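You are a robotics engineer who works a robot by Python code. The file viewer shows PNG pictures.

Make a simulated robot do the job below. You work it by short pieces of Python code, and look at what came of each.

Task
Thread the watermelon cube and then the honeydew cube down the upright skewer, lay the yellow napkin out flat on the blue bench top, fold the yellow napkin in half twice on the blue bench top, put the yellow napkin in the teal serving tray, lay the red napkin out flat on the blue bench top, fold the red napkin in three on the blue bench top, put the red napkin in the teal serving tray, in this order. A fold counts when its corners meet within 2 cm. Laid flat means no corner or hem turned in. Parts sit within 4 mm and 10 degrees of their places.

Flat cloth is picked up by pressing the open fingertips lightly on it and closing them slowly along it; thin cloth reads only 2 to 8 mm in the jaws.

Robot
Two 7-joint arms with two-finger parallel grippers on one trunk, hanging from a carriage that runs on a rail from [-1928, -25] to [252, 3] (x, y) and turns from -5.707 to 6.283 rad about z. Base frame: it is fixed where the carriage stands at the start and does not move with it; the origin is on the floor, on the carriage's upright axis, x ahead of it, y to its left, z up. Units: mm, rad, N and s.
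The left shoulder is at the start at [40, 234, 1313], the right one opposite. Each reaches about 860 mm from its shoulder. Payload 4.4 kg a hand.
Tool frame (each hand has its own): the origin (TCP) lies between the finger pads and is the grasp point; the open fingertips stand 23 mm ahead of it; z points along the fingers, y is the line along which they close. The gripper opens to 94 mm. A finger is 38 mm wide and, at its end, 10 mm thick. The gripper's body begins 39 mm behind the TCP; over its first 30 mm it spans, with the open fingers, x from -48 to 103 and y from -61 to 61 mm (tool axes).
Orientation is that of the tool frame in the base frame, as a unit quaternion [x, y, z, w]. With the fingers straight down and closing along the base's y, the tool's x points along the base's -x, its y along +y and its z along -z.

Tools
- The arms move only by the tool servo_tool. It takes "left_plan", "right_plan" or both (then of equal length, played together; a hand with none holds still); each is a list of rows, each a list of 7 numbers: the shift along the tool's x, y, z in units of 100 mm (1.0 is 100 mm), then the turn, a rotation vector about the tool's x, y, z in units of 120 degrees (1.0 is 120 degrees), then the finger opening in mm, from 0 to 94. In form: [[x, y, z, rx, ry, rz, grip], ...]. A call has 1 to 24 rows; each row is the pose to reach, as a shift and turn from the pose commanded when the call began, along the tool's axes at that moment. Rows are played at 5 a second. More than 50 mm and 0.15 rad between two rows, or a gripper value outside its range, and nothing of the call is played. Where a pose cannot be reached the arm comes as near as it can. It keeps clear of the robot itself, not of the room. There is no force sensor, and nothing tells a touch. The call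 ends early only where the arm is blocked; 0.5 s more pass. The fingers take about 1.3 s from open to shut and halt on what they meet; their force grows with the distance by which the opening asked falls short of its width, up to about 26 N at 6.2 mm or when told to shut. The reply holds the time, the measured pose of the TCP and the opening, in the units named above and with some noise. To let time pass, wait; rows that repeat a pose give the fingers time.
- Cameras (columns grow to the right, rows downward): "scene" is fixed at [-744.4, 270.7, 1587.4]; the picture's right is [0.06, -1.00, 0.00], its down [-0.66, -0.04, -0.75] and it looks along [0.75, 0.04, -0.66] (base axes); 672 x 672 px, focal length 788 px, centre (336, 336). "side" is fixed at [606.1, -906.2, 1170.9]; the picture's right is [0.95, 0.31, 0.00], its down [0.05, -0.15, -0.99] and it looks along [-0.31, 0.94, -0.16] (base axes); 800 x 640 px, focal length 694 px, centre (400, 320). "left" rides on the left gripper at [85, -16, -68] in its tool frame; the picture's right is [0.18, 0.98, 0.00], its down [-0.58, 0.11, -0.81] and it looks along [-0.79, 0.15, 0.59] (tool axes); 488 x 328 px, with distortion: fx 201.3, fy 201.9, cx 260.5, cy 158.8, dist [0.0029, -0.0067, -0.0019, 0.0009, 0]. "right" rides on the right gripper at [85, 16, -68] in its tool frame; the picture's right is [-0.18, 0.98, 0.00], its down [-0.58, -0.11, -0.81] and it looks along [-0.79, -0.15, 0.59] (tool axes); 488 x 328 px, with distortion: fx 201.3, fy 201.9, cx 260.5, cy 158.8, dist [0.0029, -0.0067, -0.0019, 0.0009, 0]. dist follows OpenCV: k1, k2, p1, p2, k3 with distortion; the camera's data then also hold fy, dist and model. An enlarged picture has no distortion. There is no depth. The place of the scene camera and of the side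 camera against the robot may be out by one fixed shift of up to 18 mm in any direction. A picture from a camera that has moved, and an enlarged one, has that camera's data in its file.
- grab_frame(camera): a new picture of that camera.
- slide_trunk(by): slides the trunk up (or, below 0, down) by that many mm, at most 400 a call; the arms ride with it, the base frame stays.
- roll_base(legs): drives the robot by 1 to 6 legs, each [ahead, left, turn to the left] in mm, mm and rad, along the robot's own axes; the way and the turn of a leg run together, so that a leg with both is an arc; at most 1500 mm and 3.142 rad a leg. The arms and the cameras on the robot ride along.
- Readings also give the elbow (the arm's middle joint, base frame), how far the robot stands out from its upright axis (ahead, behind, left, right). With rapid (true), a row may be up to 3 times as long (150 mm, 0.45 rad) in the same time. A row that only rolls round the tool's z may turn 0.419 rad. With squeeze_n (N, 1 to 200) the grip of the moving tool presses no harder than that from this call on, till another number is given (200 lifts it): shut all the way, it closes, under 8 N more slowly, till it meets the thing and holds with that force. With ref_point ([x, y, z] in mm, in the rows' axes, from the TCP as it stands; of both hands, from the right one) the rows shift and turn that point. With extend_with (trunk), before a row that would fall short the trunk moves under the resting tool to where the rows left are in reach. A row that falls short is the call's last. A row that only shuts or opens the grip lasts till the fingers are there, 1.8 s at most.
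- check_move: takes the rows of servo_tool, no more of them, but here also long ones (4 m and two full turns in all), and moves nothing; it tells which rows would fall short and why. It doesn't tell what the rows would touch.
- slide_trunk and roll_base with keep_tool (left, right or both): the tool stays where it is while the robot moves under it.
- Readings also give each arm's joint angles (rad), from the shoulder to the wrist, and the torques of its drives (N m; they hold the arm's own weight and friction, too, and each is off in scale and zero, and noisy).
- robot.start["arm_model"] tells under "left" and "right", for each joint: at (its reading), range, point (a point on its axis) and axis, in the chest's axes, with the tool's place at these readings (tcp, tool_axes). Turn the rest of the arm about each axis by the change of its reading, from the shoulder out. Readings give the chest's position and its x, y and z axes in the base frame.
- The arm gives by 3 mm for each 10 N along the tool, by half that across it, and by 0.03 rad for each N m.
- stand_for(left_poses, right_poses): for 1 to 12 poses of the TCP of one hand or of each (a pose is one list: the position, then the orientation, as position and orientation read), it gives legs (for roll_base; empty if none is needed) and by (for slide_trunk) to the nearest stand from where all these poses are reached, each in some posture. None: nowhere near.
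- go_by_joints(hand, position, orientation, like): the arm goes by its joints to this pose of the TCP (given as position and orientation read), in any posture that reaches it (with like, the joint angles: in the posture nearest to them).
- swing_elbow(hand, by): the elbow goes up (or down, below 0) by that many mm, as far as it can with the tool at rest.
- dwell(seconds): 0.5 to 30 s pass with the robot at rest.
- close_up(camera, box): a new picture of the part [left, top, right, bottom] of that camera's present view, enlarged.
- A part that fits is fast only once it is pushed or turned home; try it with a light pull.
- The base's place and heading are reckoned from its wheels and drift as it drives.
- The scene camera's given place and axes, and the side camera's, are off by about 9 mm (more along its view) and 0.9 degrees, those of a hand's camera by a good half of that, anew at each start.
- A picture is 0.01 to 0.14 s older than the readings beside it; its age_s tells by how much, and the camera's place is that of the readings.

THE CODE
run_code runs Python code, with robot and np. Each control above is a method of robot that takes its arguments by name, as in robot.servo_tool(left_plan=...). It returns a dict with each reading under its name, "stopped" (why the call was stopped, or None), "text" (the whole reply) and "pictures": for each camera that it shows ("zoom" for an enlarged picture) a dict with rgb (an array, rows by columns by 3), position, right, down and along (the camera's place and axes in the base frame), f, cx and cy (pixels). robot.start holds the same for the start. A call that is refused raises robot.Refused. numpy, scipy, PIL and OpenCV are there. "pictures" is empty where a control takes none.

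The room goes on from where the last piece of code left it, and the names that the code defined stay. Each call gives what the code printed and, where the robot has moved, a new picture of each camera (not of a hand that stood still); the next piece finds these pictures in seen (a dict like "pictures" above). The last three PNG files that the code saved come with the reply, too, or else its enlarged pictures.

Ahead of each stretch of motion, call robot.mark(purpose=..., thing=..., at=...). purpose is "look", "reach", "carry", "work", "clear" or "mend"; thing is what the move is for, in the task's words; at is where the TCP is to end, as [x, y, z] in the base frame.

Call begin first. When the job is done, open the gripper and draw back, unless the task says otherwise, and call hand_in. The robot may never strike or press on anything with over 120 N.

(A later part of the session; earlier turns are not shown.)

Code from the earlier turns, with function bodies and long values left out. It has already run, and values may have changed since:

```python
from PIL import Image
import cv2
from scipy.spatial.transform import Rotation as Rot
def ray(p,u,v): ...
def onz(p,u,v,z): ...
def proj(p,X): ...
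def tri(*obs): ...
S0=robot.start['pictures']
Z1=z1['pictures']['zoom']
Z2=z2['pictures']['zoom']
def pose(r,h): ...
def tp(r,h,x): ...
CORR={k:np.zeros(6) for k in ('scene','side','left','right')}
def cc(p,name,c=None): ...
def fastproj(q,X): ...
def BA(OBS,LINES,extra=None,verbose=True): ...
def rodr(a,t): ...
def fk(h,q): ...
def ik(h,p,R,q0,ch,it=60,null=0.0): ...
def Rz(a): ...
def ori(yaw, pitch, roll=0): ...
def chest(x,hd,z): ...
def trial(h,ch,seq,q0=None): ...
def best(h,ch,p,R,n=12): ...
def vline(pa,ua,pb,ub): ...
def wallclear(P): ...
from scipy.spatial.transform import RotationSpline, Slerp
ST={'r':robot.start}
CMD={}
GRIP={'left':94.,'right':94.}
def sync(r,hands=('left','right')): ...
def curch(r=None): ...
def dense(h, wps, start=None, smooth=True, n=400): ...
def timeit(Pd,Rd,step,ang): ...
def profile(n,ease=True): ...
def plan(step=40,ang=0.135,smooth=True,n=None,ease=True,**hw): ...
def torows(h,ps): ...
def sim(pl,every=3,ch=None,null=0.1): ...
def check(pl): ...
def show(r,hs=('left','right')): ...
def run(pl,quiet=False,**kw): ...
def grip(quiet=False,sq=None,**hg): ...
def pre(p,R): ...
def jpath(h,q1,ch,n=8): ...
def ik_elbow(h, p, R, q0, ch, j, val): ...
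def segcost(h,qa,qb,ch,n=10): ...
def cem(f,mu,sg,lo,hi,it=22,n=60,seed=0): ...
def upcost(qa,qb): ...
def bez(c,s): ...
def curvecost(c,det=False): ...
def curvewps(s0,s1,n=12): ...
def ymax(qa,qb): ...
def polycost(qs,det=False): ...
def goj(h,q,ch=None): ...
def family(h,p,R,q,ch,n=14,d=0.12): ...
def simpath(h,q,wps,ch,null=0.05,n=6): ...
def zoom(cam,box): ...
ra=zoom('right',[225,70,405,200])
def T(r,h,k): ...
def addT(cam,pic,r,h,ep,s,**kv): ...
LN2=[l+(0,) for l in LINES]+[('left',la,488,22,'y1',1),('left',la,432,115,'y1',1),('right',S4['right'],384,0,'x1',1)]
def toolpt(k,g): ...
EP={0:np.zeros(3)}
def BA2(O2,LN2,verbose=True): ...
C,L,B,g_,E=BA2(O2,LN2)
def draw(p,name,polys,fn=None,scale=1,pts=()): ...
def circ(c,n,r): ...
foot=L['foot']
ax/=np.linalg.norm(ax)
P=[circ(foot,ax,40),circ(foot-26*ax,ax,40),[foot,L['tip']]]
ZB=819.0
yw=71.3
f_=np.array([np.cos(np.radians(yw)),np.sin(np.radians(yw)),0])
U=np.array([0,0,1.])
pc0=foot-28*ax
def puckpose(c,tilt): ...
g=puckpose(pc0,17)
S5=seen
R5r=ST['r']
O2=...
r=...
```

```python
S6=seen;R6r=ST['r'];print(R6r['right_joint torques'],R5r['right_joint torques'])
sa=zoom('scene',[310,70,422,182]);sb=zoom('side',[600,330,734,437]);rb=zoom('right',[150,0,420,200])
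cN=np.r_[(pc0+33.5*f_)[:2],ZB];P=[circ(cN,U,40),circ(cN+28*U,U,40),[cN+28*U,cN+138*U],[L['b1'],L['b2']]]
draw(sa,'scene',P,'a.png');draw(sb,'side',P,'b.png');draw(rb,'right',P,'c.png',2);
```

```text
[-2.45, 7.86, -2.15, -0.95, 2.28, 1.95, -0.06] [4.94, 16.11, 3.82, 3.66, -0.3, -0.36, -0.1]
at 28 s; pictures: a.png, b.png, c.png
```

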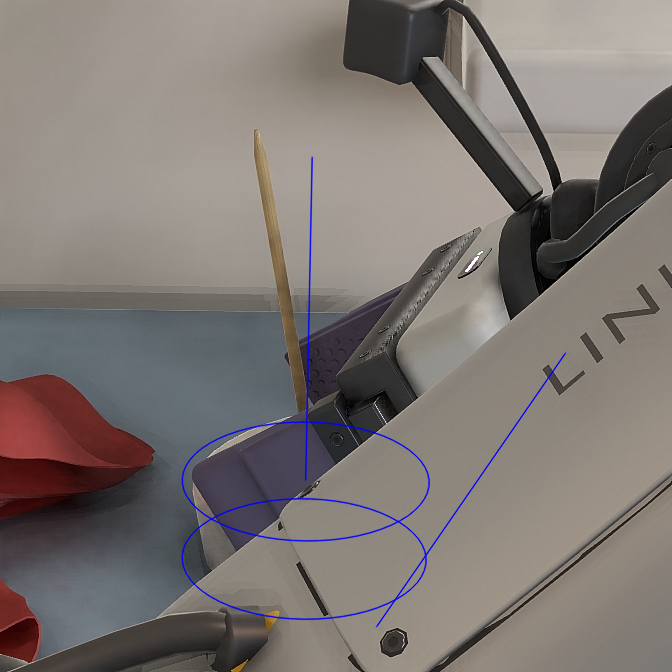

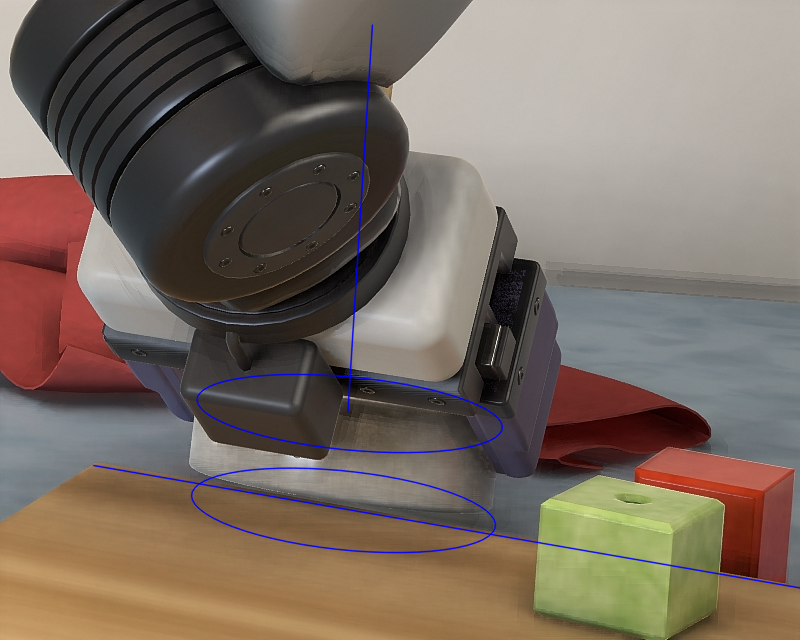

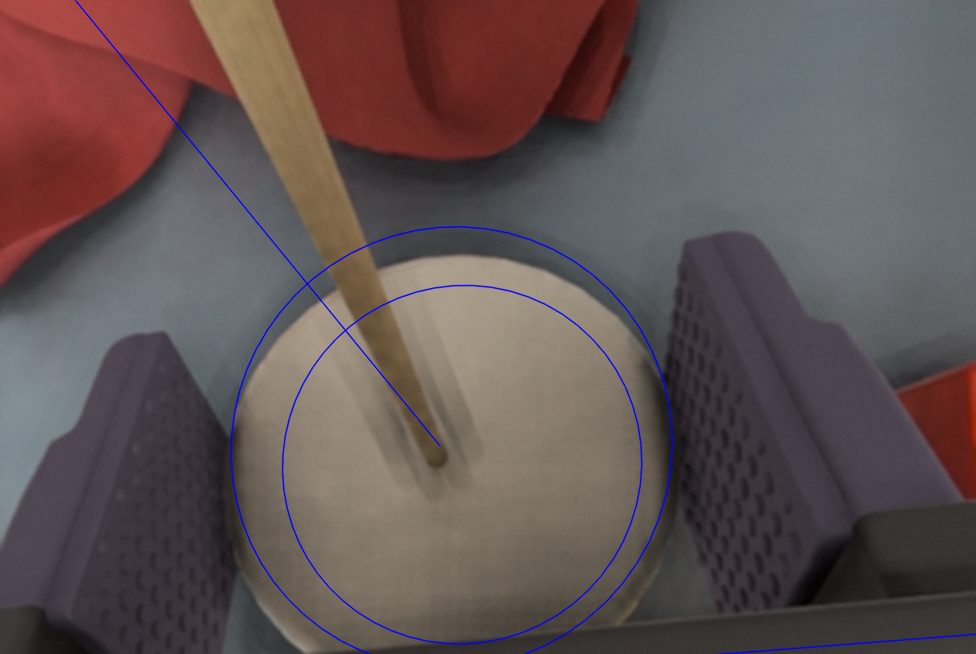

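```python
ft=onz(cc(rb,'right'),218,229,854);nB=np.array([0.313,0.950,0]);print(ft,(ft-L['b1'])@nB)
p,R=pose(ST['r'],'right');Rg=ori(yw,35)
p1=p+[-1,0,3]+8*f_;p2=np.r_[p1[:2],857.0]
robot.mark(purpose='mend',thing='skewer stand',at=list(p2))
r=run(plan(step=6,right=[(p+[-1,0,3],Rg),(p1,Rg),(p2,Rg)],smooth=False));print(r['right_joint torques'])
sa=zoom('scene',[310,70,422,182]);sb=zoom('side',[600,330,734,437]);rb=zoom('right',[150,0,420,200])
```

```text
[653.3 286.5 854. ] 40.69862794781519
right [655.8 289.3 857.9] dev [-0.3 -0.3  0.9] 0.016 grip 77.9 q [ 0.1   1.17 -1.35  1.72 -0.8  -0.97 -0.77] elb [757.6, 60.2, 1226.6]
t 29.2 chest [188.8, 1.7, 1401.1] stopped None
[3.59, 14.32, 3.46, 1.32, -0.03, -0.41, -0.34]
at 29 s; pictures: scene, right, side, 074_zoom.png, 075_zoom.png, 076_zoom.png
```

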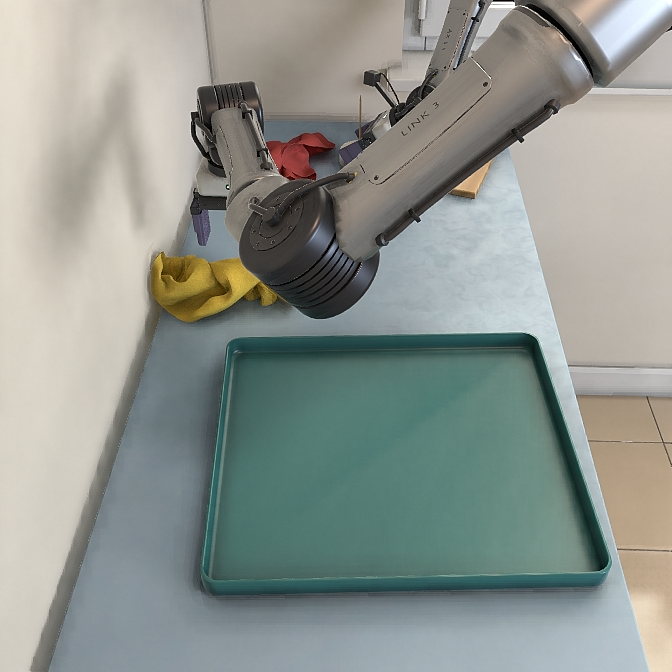

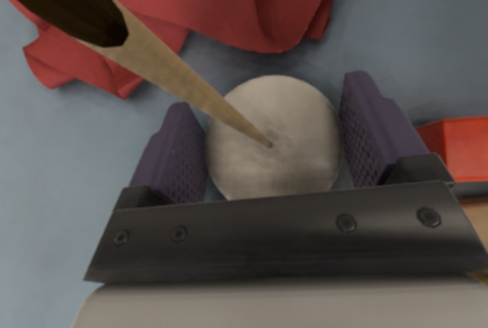

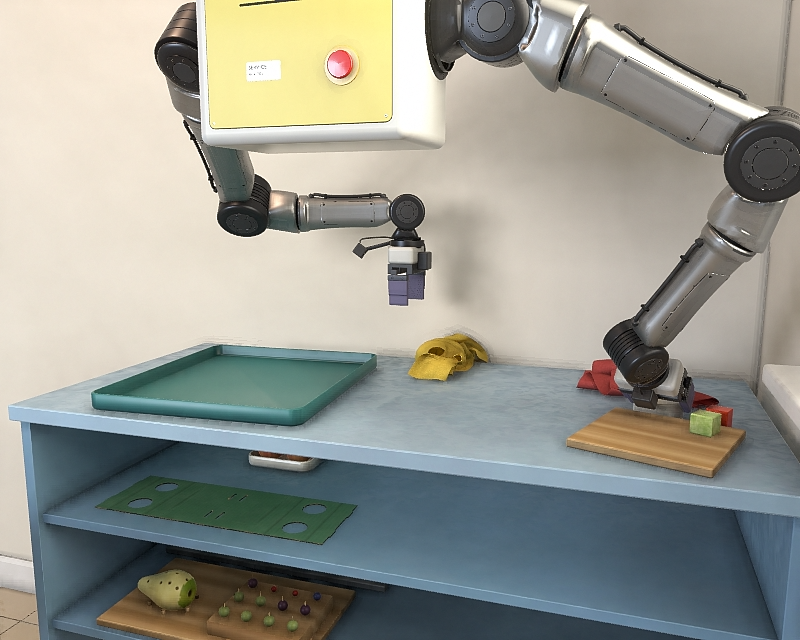

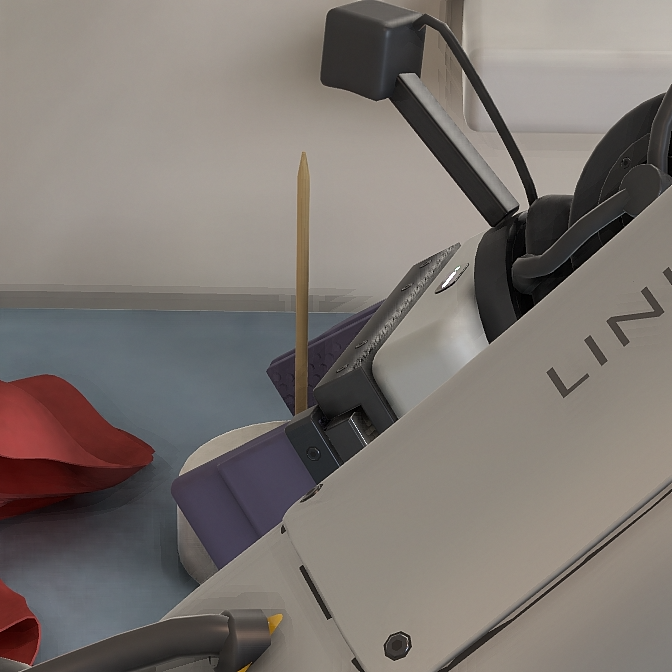

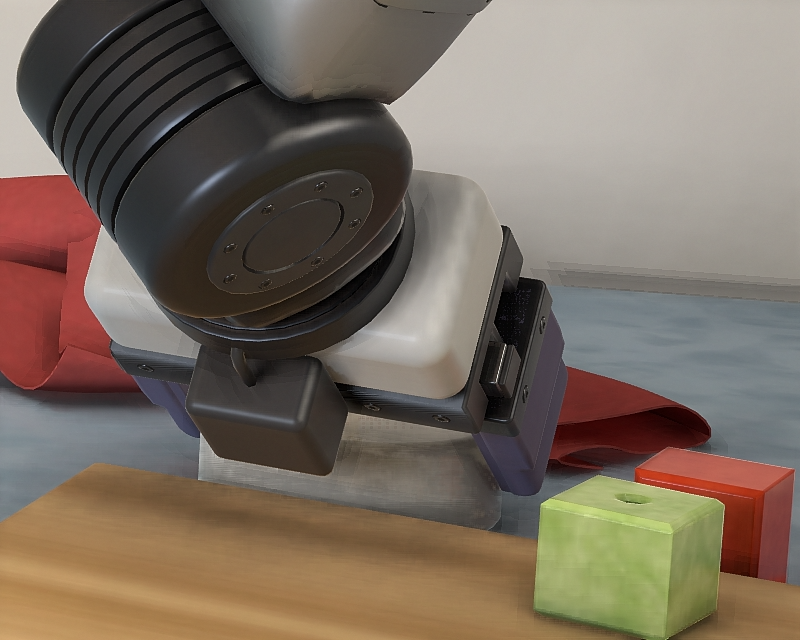

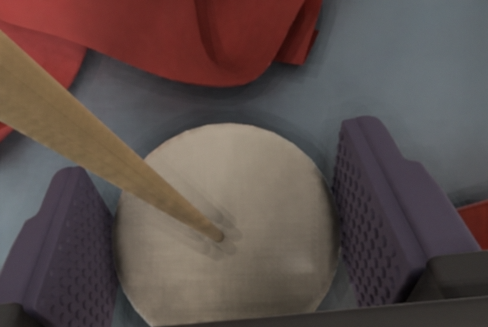

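```python
robot.mark(purpose='clear',thing='skewer stand')
r=grip(right=94)
yw=68.0;fw=np.array([np.cos(np.radians(yw)),np.sin(np.radians(yw)),0]);ew=np.array([fw[1],-fw[0],0])
rc=np.mean([L['r%d'%i] for i in (1,2,3,4)],0)-[0,0,16.3]
Rw=ori(yw,118);pw=rc+17*fw+17*U-5*ew
p=CMD['right'][0];Rg=CMD['right'][1]
pre=pw-42*Rw[:,2]-2*ew
pl=plan(step=35,right=[(p-55*Rg[:,2],Rg,94),((702,228,940),ori(70,62),70),((738,270,925),ori(yw,100),56),(pre,Rw,54)])
print(rc,pw,pre);sim(pl);check(pl)
```

```text
right [657.4 289.6 857.3] dev [1.3 0.  0.3] 0.002 grip 93.8 q [ 0.1   1.16 -1.35  1.72 -0.8  -0.97 -0.78] elb [755.7, 62.0, 1226.8]
t 30.1 chest [188.9, 1.8, 1400.9] stopped None
[743.9 245.4 835.5] [745.6 263.  852.5] [751.2 282.1 889.6]
right 14 rows
  2 [649.5 238.8 905.9] e0.0 m0.53 [ 0.04  1.33 -1.35  1.98 -0.68 -1.01 -0.85] [ 780.1   46.7 1282.3]
  5 [704.9 228.3 939.9] e0.0 m0.48 [ 0.13  1.56 -1.32  2.03 -0.08 -0.61 -1.19] [ 797.9   47.6 1368.8]
  8 [727.3 253.5 933.3] e0.0 m0.67 [ 0.25  1.51 -1.21  1.84  1.06 -0.65 -2.2 ] [ 796.    59.1 1354.6]
  11 [744.9 276.7 911.2] e0.0 m0.32 [ 0.39  1.32 -1.16  1.49  1.53 -1.1  -2.68] [ 779.7   93.2 1293.7]
  13 [751.2 282.1 889.6] e0.0 m0.19 [ 0.44  1.2  -1.17  1.27  1.59 -1.28 -2.81] [ 762.5  116.3 1258. ]
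every row is in reach
at 30 s; pictures: scene, right, side
```

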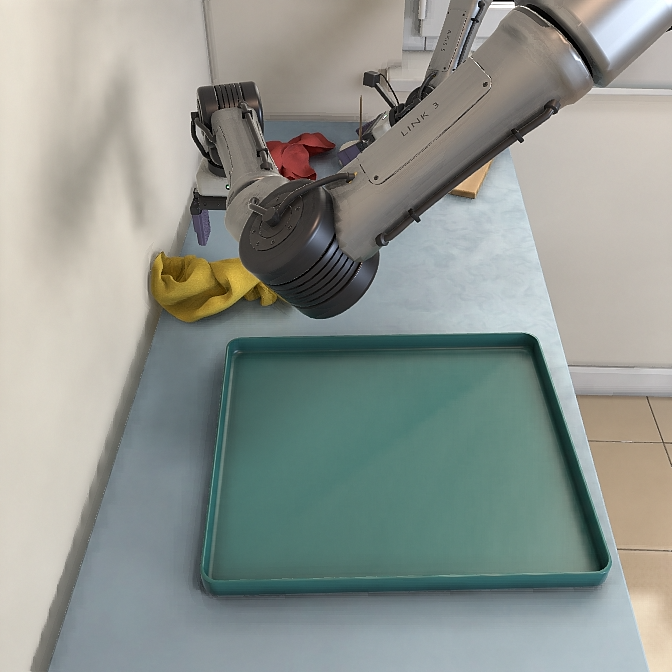

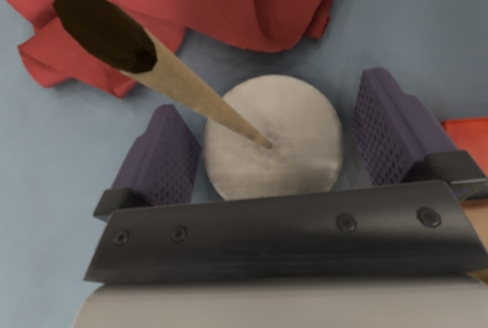

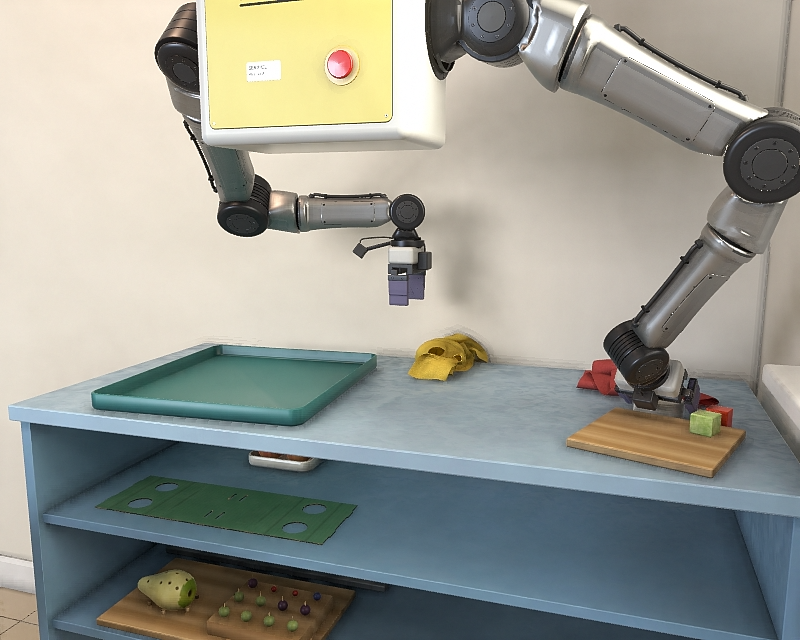

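```python
def boxpts(lo,hi,d=5):
    ax_=[np.linspace(a_,b_,max(2,int((b_-a_)/d)+1)) for a_,b_ in zip(lo,hi)]
    G=np.stack(np.meshgrid(*ax_,indexing='ij'),-1).reshape(-1,3)
    m=np.zeros(len(G),bool)
    for i in range(3): m|=(G[:,i]==ax_[i][0])|(G[:,i]==ax_[i][-1])
    return G[m]
def grippts(h,g):
    s=1 if h=='right' else -1;P=[]
    for k in(-1,1):
        for lo,hi in [((-19,g/2,2),(19,g/2+10,23)),((-19,g/2,-27),(19,g/2+13,2)),((-21,g/2+3,-38),(21,g/2+15,-27)),((-20,g/2+3,-53),(20,g/2+15,-40))]:
            P.append(boxpts(lo,hi)*[1,k,1])
    P+=[boxpts((-27,-47,-58),(27,47,-39)),boxpts((-27,-50,-92),(27,50,-58)),boxpts((-48,-17,-79),(-27,17,-42)),boxpts((-34,-34,-130),(34,34,-92),8),boxpts((-42,-42,-200),(42,42,-130),10)]
    cam=boxpts((-11,-13,-11),(11,13,11))@Rot.from_euler('y',37,degrees=True).as_matrix().T+[90,16*s,-80]
    P+=[cam,np.linspace([34,5*s,-102],[80,14*s,-84],10)]
    return np.vstack(P)
def dbox(X,c,yaw,half):
    Y=np.abs((X-c)@Rz(yaw))-half
    return np.linalg.norm(np.maximum(Y,0),axis=1)+np.minimum(Y.max(1),0)
def dcyl(X,c,r_,z0,z1):
    a_=np.linalg.norm(X[:,:2]-c[:2],axis=1)-r_;b_=np.abs(X[:,2]-(z0+z1)/2)-(z1-z0)/2
    return np.hypot(np.maximum(a_,0),np.maximum(b_,0))+np.minimum(np.maximum(a_,b_),0)
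SK=np.array([656.,293.,957.])
gc=np.mean([L['g%d'%i] for i in (1,2,3,4)],0)-[0,0,15]
WORLD={'bench':lambda X:X[:,2]-ZB,'wallx':lambda X:np.where((X[:,1]<205)&(X[:,2]>930),925,852+0.015*(609-X[:,1]))-X[:,0],'wally':lambda X:607-0.015*(850-X[:,0])-X[:,1],
 'sill':lambda X:dbox(X,np.array([898,-258.,913.5]),0,np.array([100,500,18])),
 'skewer':lambda X:dcyl(X,SK,2.2,847,SK[2]),'puck':lambda X:dcyl(X,SK,40,ZB,847),
 'board':lambda X:dbox(X,np.array([651.5,141.5,826]),-18.5,np.array([100,98,6.7])),
 'green':lambda X:dbox(X,gc,-27,np.array([16,16,15])),'red':lambda X:dbox(X,rc,-22,np.array([16,15,16]))}
def clear(pl,lim=25,sub=3):
    for h,ps in pl.items():
        ps=[(*CMD[h],GRIP[h])]+list(ps);best_={}
        for i in range(1,len(ps)):
            sl=Slerp([0,1],Rot.from_matrix([ps[i-1][1],ps[i][1]]))
            for s in np.linspace(0,1,sub+1)[1:]:
                X=grippts(h,ps[i-1][2]*(1-s)+s*ps[i][2])@sl(s).as_matrix().T+ps[i-1][0]*(1-s)+s*ps[i][0]
                for k,f in WORLD.items():
                    d=f(X).min()
                    if d<best_.get(k,(lim,))[0]: best_[k]=(round(float(d),1),i)
        print(h,'clearances',best_)
clear(pl); clear({'right':pl['right']+[(pw,Rw,54)]})
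```

```text
right clearances {'bench': (12.4, 1), 'skewer': (15.4, 1), 'puck': (6.3, 1), 'board': (12.2, 1), 'red': (21.1, 1), 'sill': (18.5, 14), 'wallx': (16.1, 14)}
right clearances {'bench': (4.3, 15), 'skewer': (15.4, 1), 'puck': (6.3, 1), 'board': (12.2, 1), 'red': (5.3, 15), 'sill': (7.2, 15), 'wallx': (16.1, 14)}
at 30 s; pictures: none, as the robot has not moved
```

```python
robot.mark(purpose='reach',thing='watermelon cube',at=list(pw))
r=run(pl);R7r=r
sa=zoom('scene',[335,60,447,172]);sb=zoom('side',[640,320,800,448]);rb=zoom('right',[170,20,380,160])
```

```text
right [751.9 283.4 888.7] dev [ 0.7  1.3 -0.9] 0.003 grip 54.4 q [ 0.46  1.19 -1.21  1.26  1.61 -1.27 -2.81] elb [762.8, 120.9, 1259.7]
t 33.9 chest [188.3, 2.2, 1403.0] stopped None
at 34 s; pictures: scene, right, side, 082_zoom.png, 083_zoom.png, 084_zoom.png
```

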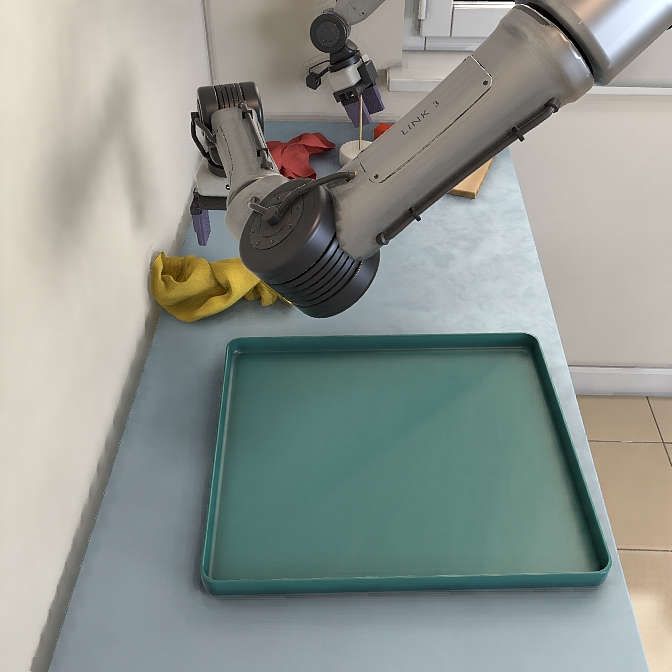

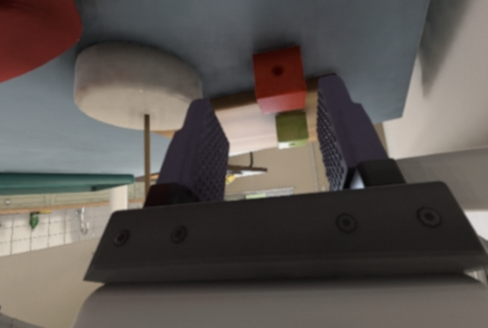

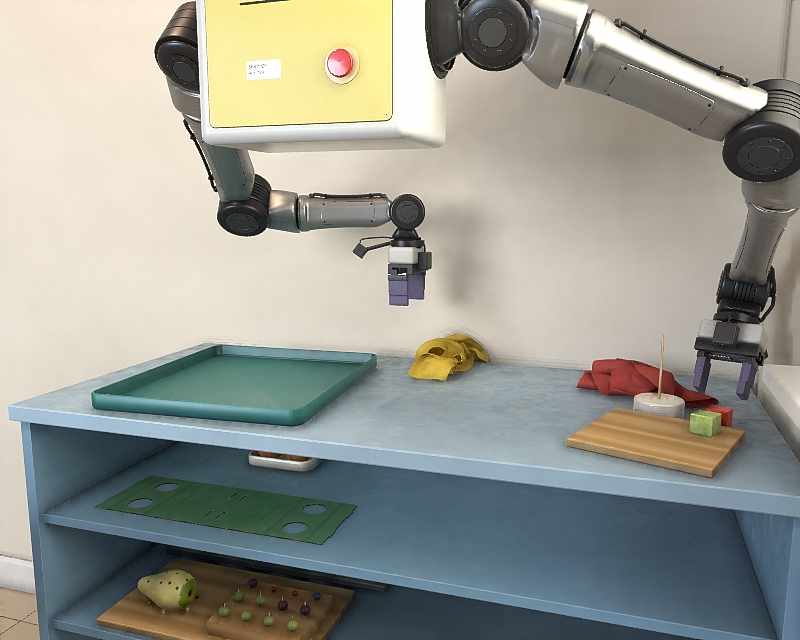

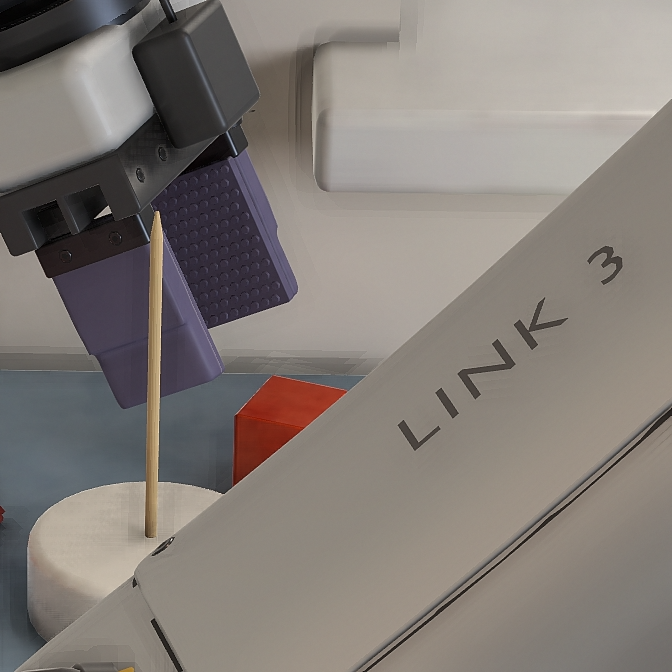

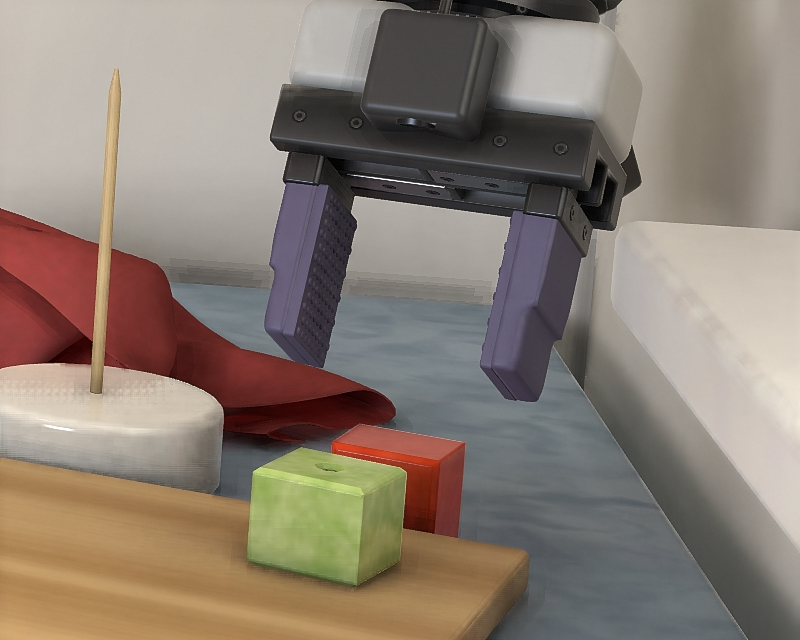

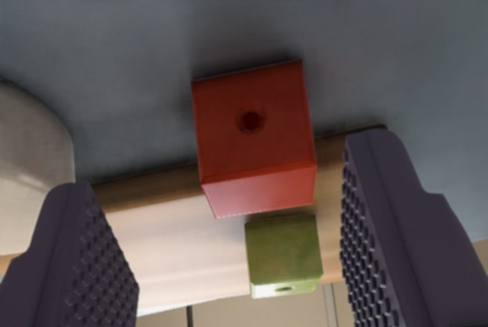

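```python
addT('side',sb,R7r,'right',1,2,M_m1=(300,116),M_m2=(356,123),M_p2=(500,140),M_p1=(561,148))
addT('scene',sa,R7r,'right',1,2,C_p=(67,256),C_m=(116,238),M_m1=(141,175),M_m2=(163,154))
O2+=[('scene',sa,157,211,'tip2',1.5,1),('side',sb,116,68,'tip2',1.5,1),('scene',sa,150,536,'foot2',1.5,1),('side',sb,96,392,'foot2',1.5,1),('right',S0['right'] if False else seen['right'],147,115,'foot2',1.5,1),
 ('right',rb,201,181,'r4',2,1),('right',rb,316,164,'r3',2,1),('right',rb,217,218,'r1',2,1),('right',rb,312,203,'r2',2,1),('right',rb,284,289,'gh',2,1)]
C,L,B,g_,E=BA2(O2,LN2);CORR.update(C);EP[0]=E[0]
q=cc(rb,'right');print()
print('bottom corners',onz(q,192,81,ZB),onz(q,302,60,ZB))
o,d=ray(q,251,121);hc=o+d*((L['r4']-o)@fw)/(d@fw);print('hole',hc)
print('sill',tri((cc(sa,'scene'),315,182),(cc(sb,'side'),612,296)))
```

```text
obs left 320 55 b1 [-4.4  6.6]
  obs left 222 25 b1 [-0.2  6.7]
  obs side 409 513  [-11.3   1.5]
  obs right 334 218 g4 [1.6 5.2]
  obs scene 67 256  [-24.7  21.7]
  obs scene 116 238  [-23.6  22. ]
  obs right 147 115 foot2 [-0. -3.]
  line scene 52 671 y1 -3.1
  line side 699 278 y1 4.2
cost 169.5 bench [ 818.4   15.1 -412.8  837.8  -19.2  578. ] g [ 27.3  39.5  21.7 -48.3  10.   59.8 -32.5] epochs {0: array([-0.3, -0.2, -1.3]), 1: array([0., 0., 0.])}
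scene [ 4.3 -0.9  6.4  7.8  4.6  6.5]
side [ 0.5 11.  -6.7 -0.1 -8.3 -4.5]
left [ 0.6  2.6 -6.1  0.4 -4.9  1.9]
right [-3.4  3.2 10.1  5.5 -1.   9.1]
b1 [589.  264.5 831.6]; b2 [777.6 202.4 832.6]; foot [647.5 264.7 858.1]; foot2 [657.  290.8 847.4]; g1 [696.5 158.6 862.1]; g2 [725.1 143.6 862.3]; g3 [739.2 172.2 862.6]; g4 [711.  187.9 862.4]; gh [717.6 164.6 864. ]; r1 [725.  237.  852.2]; r2 [754.8 225.7 851.9]; r3 [764.8 251.  852. ]; r4 [735.5 264.3 851.8]; tip [657.6 295.8 962.8]; tip2 [656.9 290.8 957.7]; yc1 [186.7 376.8 831.8]; 
bottom corners [734.3 260.8 819. ] [764.3 248.3 819. ]
hole [750.6 258.2 837.4]
sill (array([800.4, 239.9, 904.6]), array([0.3, 0.3]))
at 34 s; pictures: none, as the robot has not moved
```

```python
O2=[o for o in O2 if not (o[1] is sa and isinstance(o[4],tuple) and o[4][3][0]=='C')]
C,L,B,g_,E=BA2(O2,LN2);CORR.update(C);EP[0]=E[0];print()
SK=L['tip2'].copy()
rc=np.mean([L['r%d'%i] for i in (1,2,3,4)],0)-[0,0,16.3];pw=rc+17*fw+17*U-4*ew;print(rc,pw)
pl=plan(step=14,right=[(pw,Rw,54)]);clear(pl)
r=run(pl)
r=grip(right=0,sq=12);R8r=r
sb=zoom('side',[640,320,800,448]);rb=zoom('right',[170,20,380,160])
```

```text
obs left 320 55 b1 [-4.4  6.6]
  obs left 222 25 b1 [-0.3  6.8]
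  obs side 409 513  [-10.4   1.7]
  obs right 334 218 g4 [1.6 5.1]
  line scene 52 671 y1 -3.0
  line side 699 278 y1 4.6
cost 85.2 bench [ 818.4   14.4 -413.1  837.9  -19.   578. ] g [ 27.4  39.4  21.7 -48.5  10.   61.8 -32.8] epochs {0: array([-0.4, -0.3, -1.3]), 1: array([0., 0., 0.])}
scene [ 3.  -0.7  7.2  8.3  5.7  6.9]
side [ 0.3 10.7 -7.4 -0.2 -8.4 -4.7]
left [ 0.7  2.6 -6.2  0.2 -5.5  1.8]
right [-3.4  3.2 10.   4.1 -0.3  9.8]
b1 [588.9 264.2 831.8]; b2 [777.6 201.9 832.8]; foot [647.4 264.4 858.3]; foot2 [657.  290.5 847.7]; g1 [696.5 158.2 862.4]; g2 [725.1 143.2 862.5]; g3 [739.2 171.8 862.9]; g4 [711.  187.5 862.7]; gh [717.6 164.2 864.2]; r1 [725.  236.7 852.4]; r2 [754.8 225.3 852.1]; r3 [764.8 250.6 852.2]; r4 [735.5 264.  852. ]; tip [657.5 295.4 963. ]; tip2 [656.9 290.4 957.9]; yc1 [186.6 376.7 831.9]; 
[745.  244.2 835.9] [747.7 261.4 852.9]
right clearances {'wallx': (16.3, 1), 'sill': (4.7, 5), 'puck': (16.0, 5), 'red': (4.8, 3), 'bench': (4.7, 5), 'board': (18.7, 5)}
right [747.5 259.3 851.1] dev [-0.2 -2.1 -1.8] 0.003 grip 54.4 q [ 0.4   1.15 -1.22  1.2   1.6  -1.19 -2.84] elb [753.7, 115.3, 1239.2]
t 35.3 chest [188.3, 2.2, 1403.1] stopped None
right [747.5 259.2 851. ] dev [-0.2 -2.2 -1.9] 0.003 grip 31.2 q [ 0.4   1.15 -1.22  1.2   1.6  -1.19 -2.84] elb [754.3, 117.0, 1240.8]
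t 36.8 chest [188.4, 2.2, 1403.1] stopped None
at 37 s; pictures: scene, right, side, 088_zoom.png, 089_zoom.png
```

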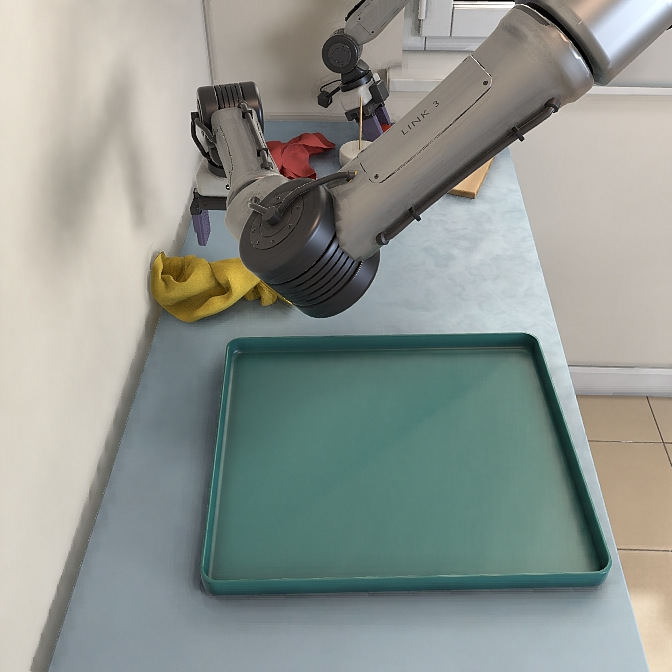

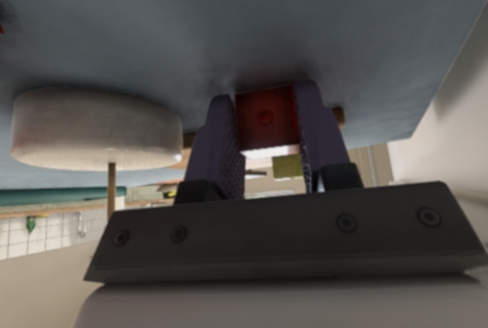

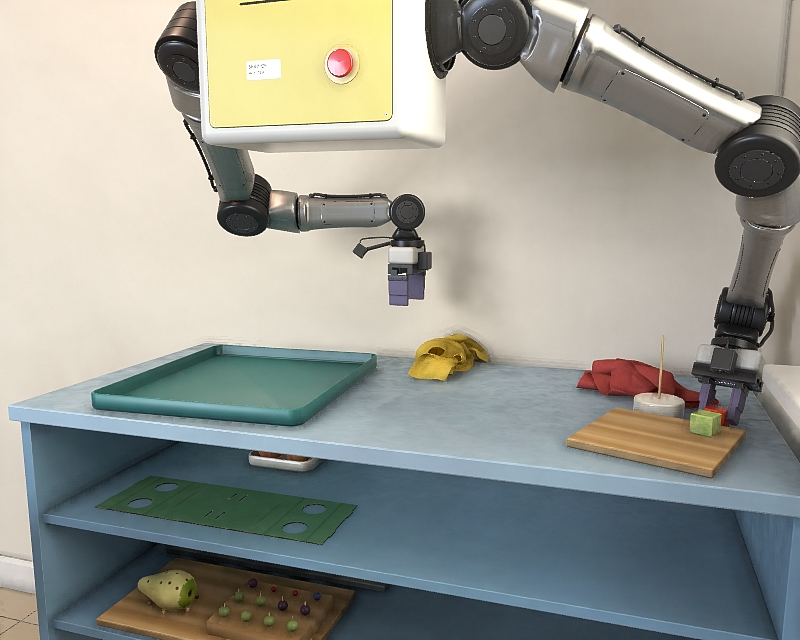

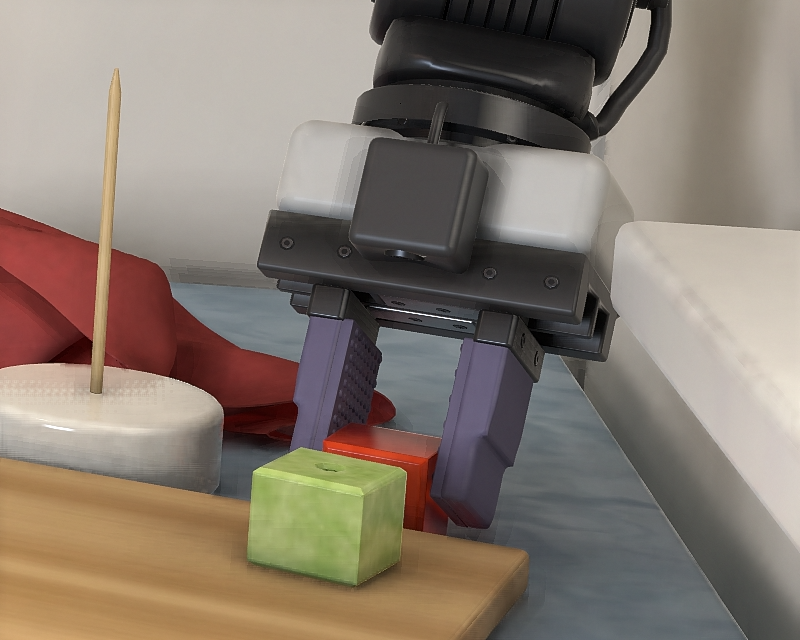

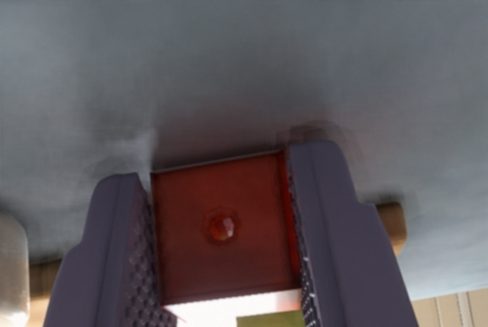

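```python
p,R=pose(R8r,'right')
cw=rc+ew*((p-rc)@ew);cT=R.T@(cw-p);aT=R.T@fw;print('cube in tool',cT,'axis',np.array2string(aT,precision=3))
Rt=ori(68,28)
def thread_pose(Rt,cT,zc,off=(0,0,0)): return np.r_[SK[:2],zc]+off-Rt@cT
top=thread_pose(Rt,cT,SK[2]+15+12);print(top)
p=CMD['right'][0]
pl=plan(step=35,ang=0.13,right=[(p-45*Rw[:,2]-8*ew,Rw,0),((722,275,975),ori(68,85),0),((675,275,1012),ori(68,45),0),(top,Rt,0)])
GRIP['right']=31;W_=WORLD.pop('red');clear({'right':[(a_,b_,31) for a_,b_,_ in pl['right']]});GRIP['right']=0;check(pl)
robot.mark(purpose='carry',thing='watermelon cube',at=list(top))
r=run(pl);R9r=r
sa=zoom('scene',[310,30,422,142]);sb=zoom('side',[595,270,729,377]);rb=zoom('right',[205,75,325,155])
```

```text
cube in tool [-6.   0.  20.3] axis [ 0.882 -0.001 -0.472]
[651.1 276.4 999.7]
right clearances {'bench': (9.8, 1), 'wallx': (19.4, 1), 'sill': (7.8, 1), 'board': (24.8, 1), 'skewer': (19.6, 15)}
every row is in reach
right [ 652.2  274.4 1000.1] dev [ 1.1 -2.   0.4] 0.007 grip 31.1 q [ 0.18  1.44 -1.44  2.17 -0.74 -1.24 -0.84] elb [790.3, 55.3, 1325.5]
t 40.2 chest [188.3, 2.1, 1403.1] stopped None
at 40 s; pictures: scene, right, side, 093_zoom.png, 094_zoom.png, 095_zoom.png
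```

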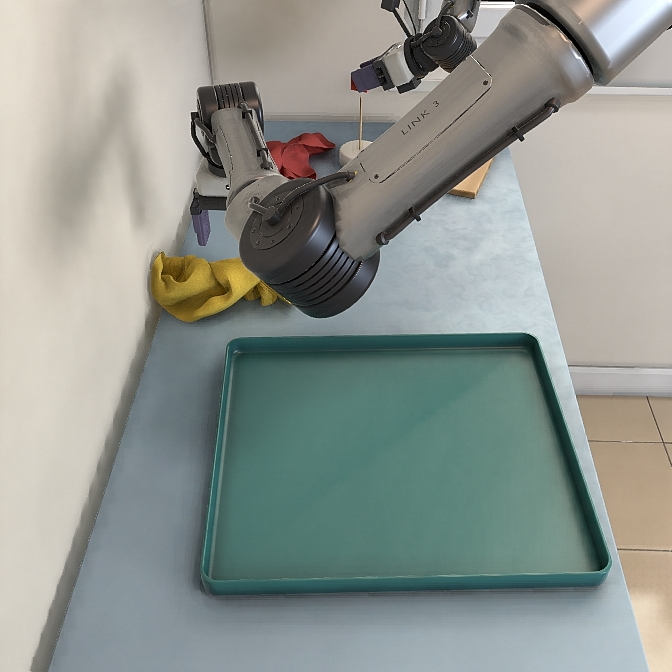

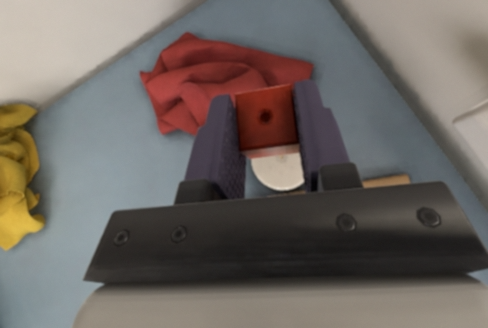

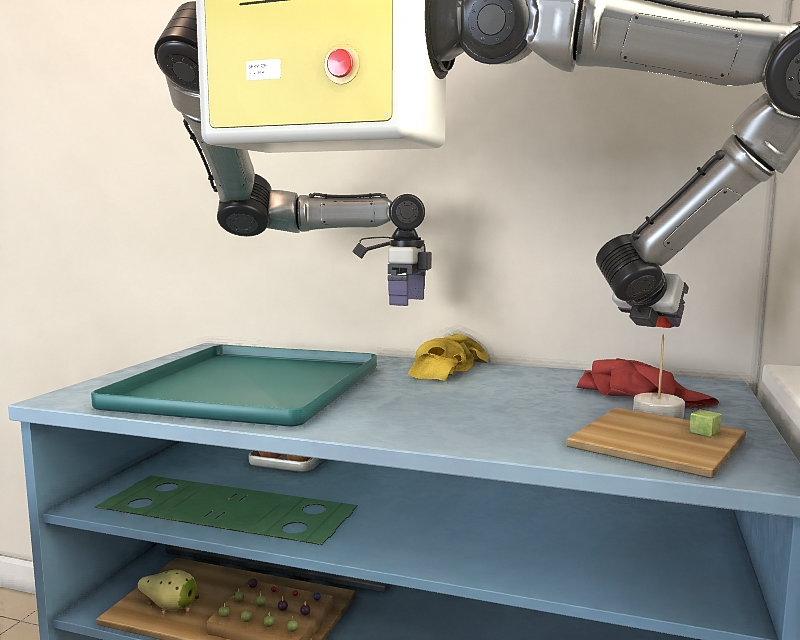

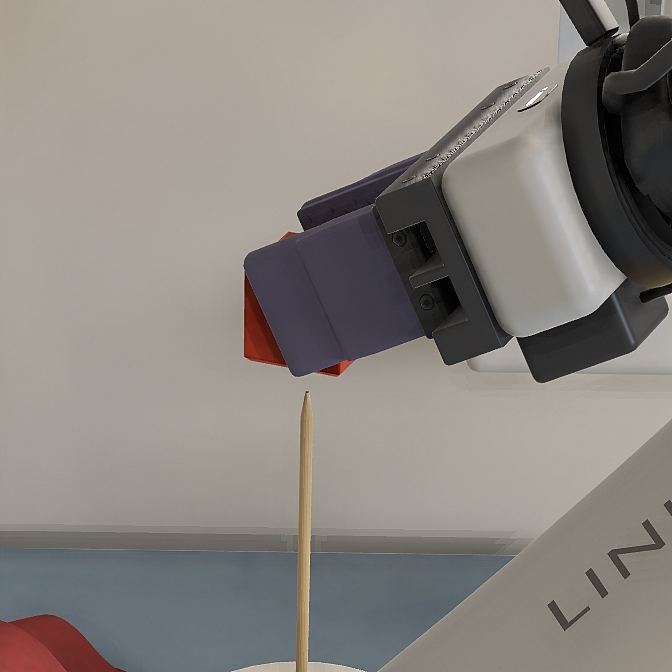

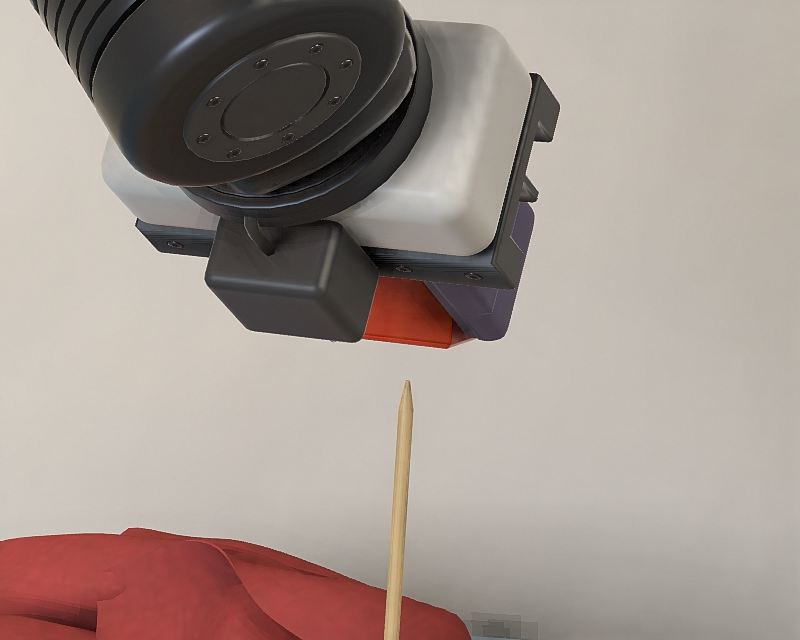

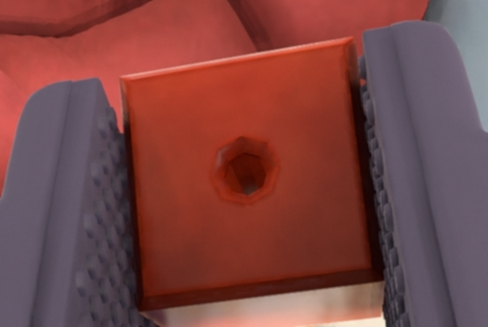

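```python
def cubeedges(c,R,half):
    V=lambda s:c+R@(np.array(s)*half);E_=[]
    for i in range(3):
        for a_ in(-1,1):
            for b_ in(-1,1):
                s=[a_,b_];s1=s[:i]+[-1]+s[i:];s2=s[:i]+[1]+s[i:];E_.append([V(s1),V(s2)])
    return E_
p,R=pose(R9r,'right');cnow=p+R@cT;Rc=R@Rt.T@Rz(68)
print('model centre',cnow,'tip',tri((cc(sa,'scene'),307,390),(cc(sb,'side'),408,379)))
P=cubeedges(cnow,Rc,np.array([16,16,15]))+[[cnow-25*U,cnow+25*U]]
def crop(im,box,k): return cv2.resize(im[box[1]:box[3],box[0]:box[2]],None,fx=k,fy=k,interpolation=cv2.INTER_CUBIC)
A_=draw(sa,'scene',P,scale=3,pts=[SK]);Image.fromarray(A_[600:1350,600:1250]).save('a.png')
A_=draw(sb,'side',P,scale=3,pts=[SK]);Image.fromarray(A_[680:1300,900:1600]).save('b.png')
draw(rb,'right',P,'c.png',2);
```

```text
model centre [657.9 288.4 985.2] tip (array([657. , 290.4, 958.2]), array([0.2, 0.2]))
at 40 s; pictures: a.png, b.png, c.png
```

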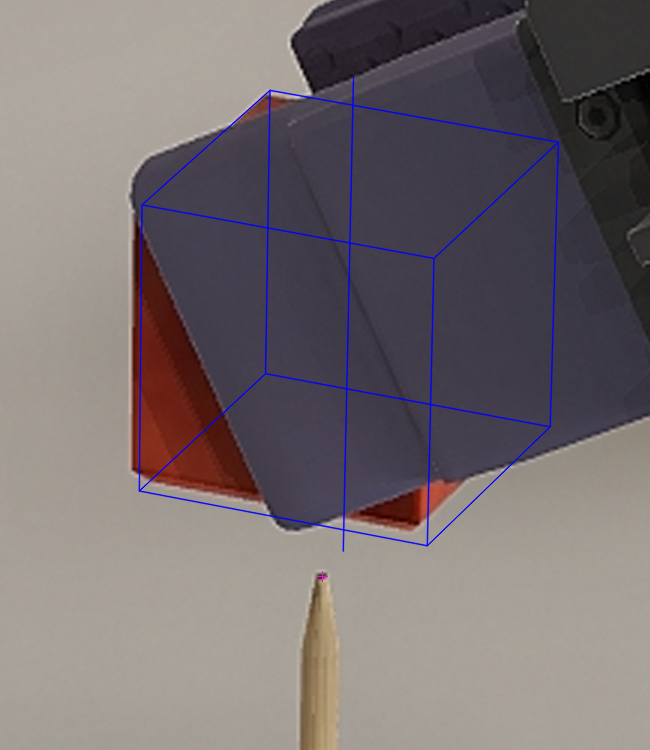

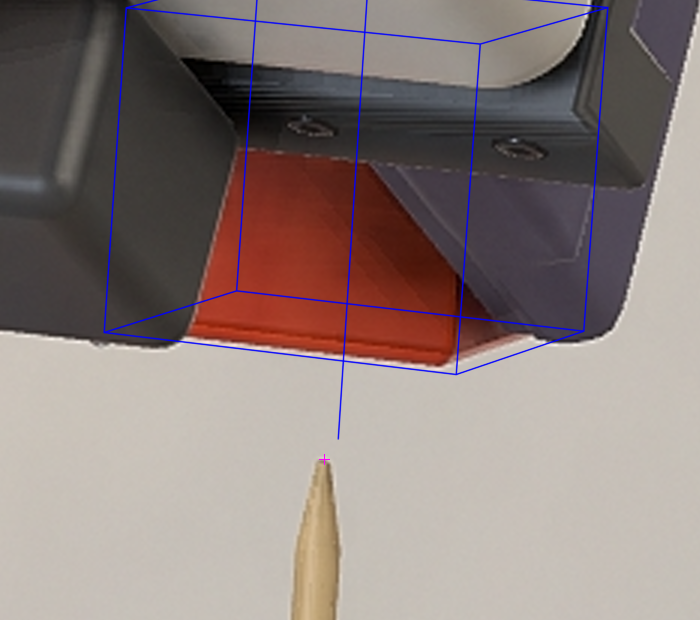

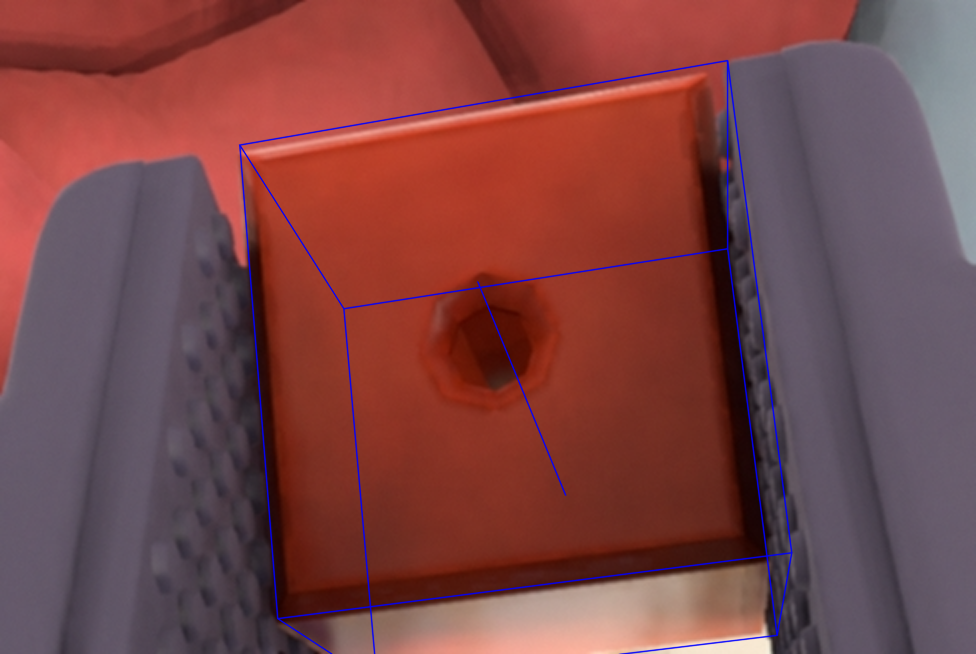

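```python
p=CMD['right'][0];robot.mark(purpose='work',thing='watermelon cube',at=list(p+[-0.9,1.3,-123]))
r=run(plan(step=7,right=[(p+[-0.9,1.3,-7],Rt,0),(p+[-0.9,1.3,-34],Rt,0)]));print(r['right_joint torques'],R9r['right_joint torques'])
sa=zoom('scene',[310,50,422,162]);sb=zoom('side',[595,310,729,417]);rb=zoom('right',[205,75,325,155])
p,R=pose(r,'right');print(p+R@cT)
```

```text
right [650.2 277.5 965.9] dev [-0.  -0.2  0.2] 0.005 grip 31.1 q [ 0.25  1.37 -1.52  2.08 -0.75 -1.24 -0.81] elb [784.2, 63.9, 1299.8]
t 41.8 chest [188.1, 1.2, 1400.9] stopped None
[4.95, 14.97, 4.01, 4.25, -0.67, -0.56, -0.06] [3.94, 15.7, 3.65, 3.57, -0.53, -0.63, -0.09]
[655.8 291.5 951. ]
at 42 s; pictures: scene, right, side, 098_zoom.png, 099_zoom.png, 100_zoom.png
```

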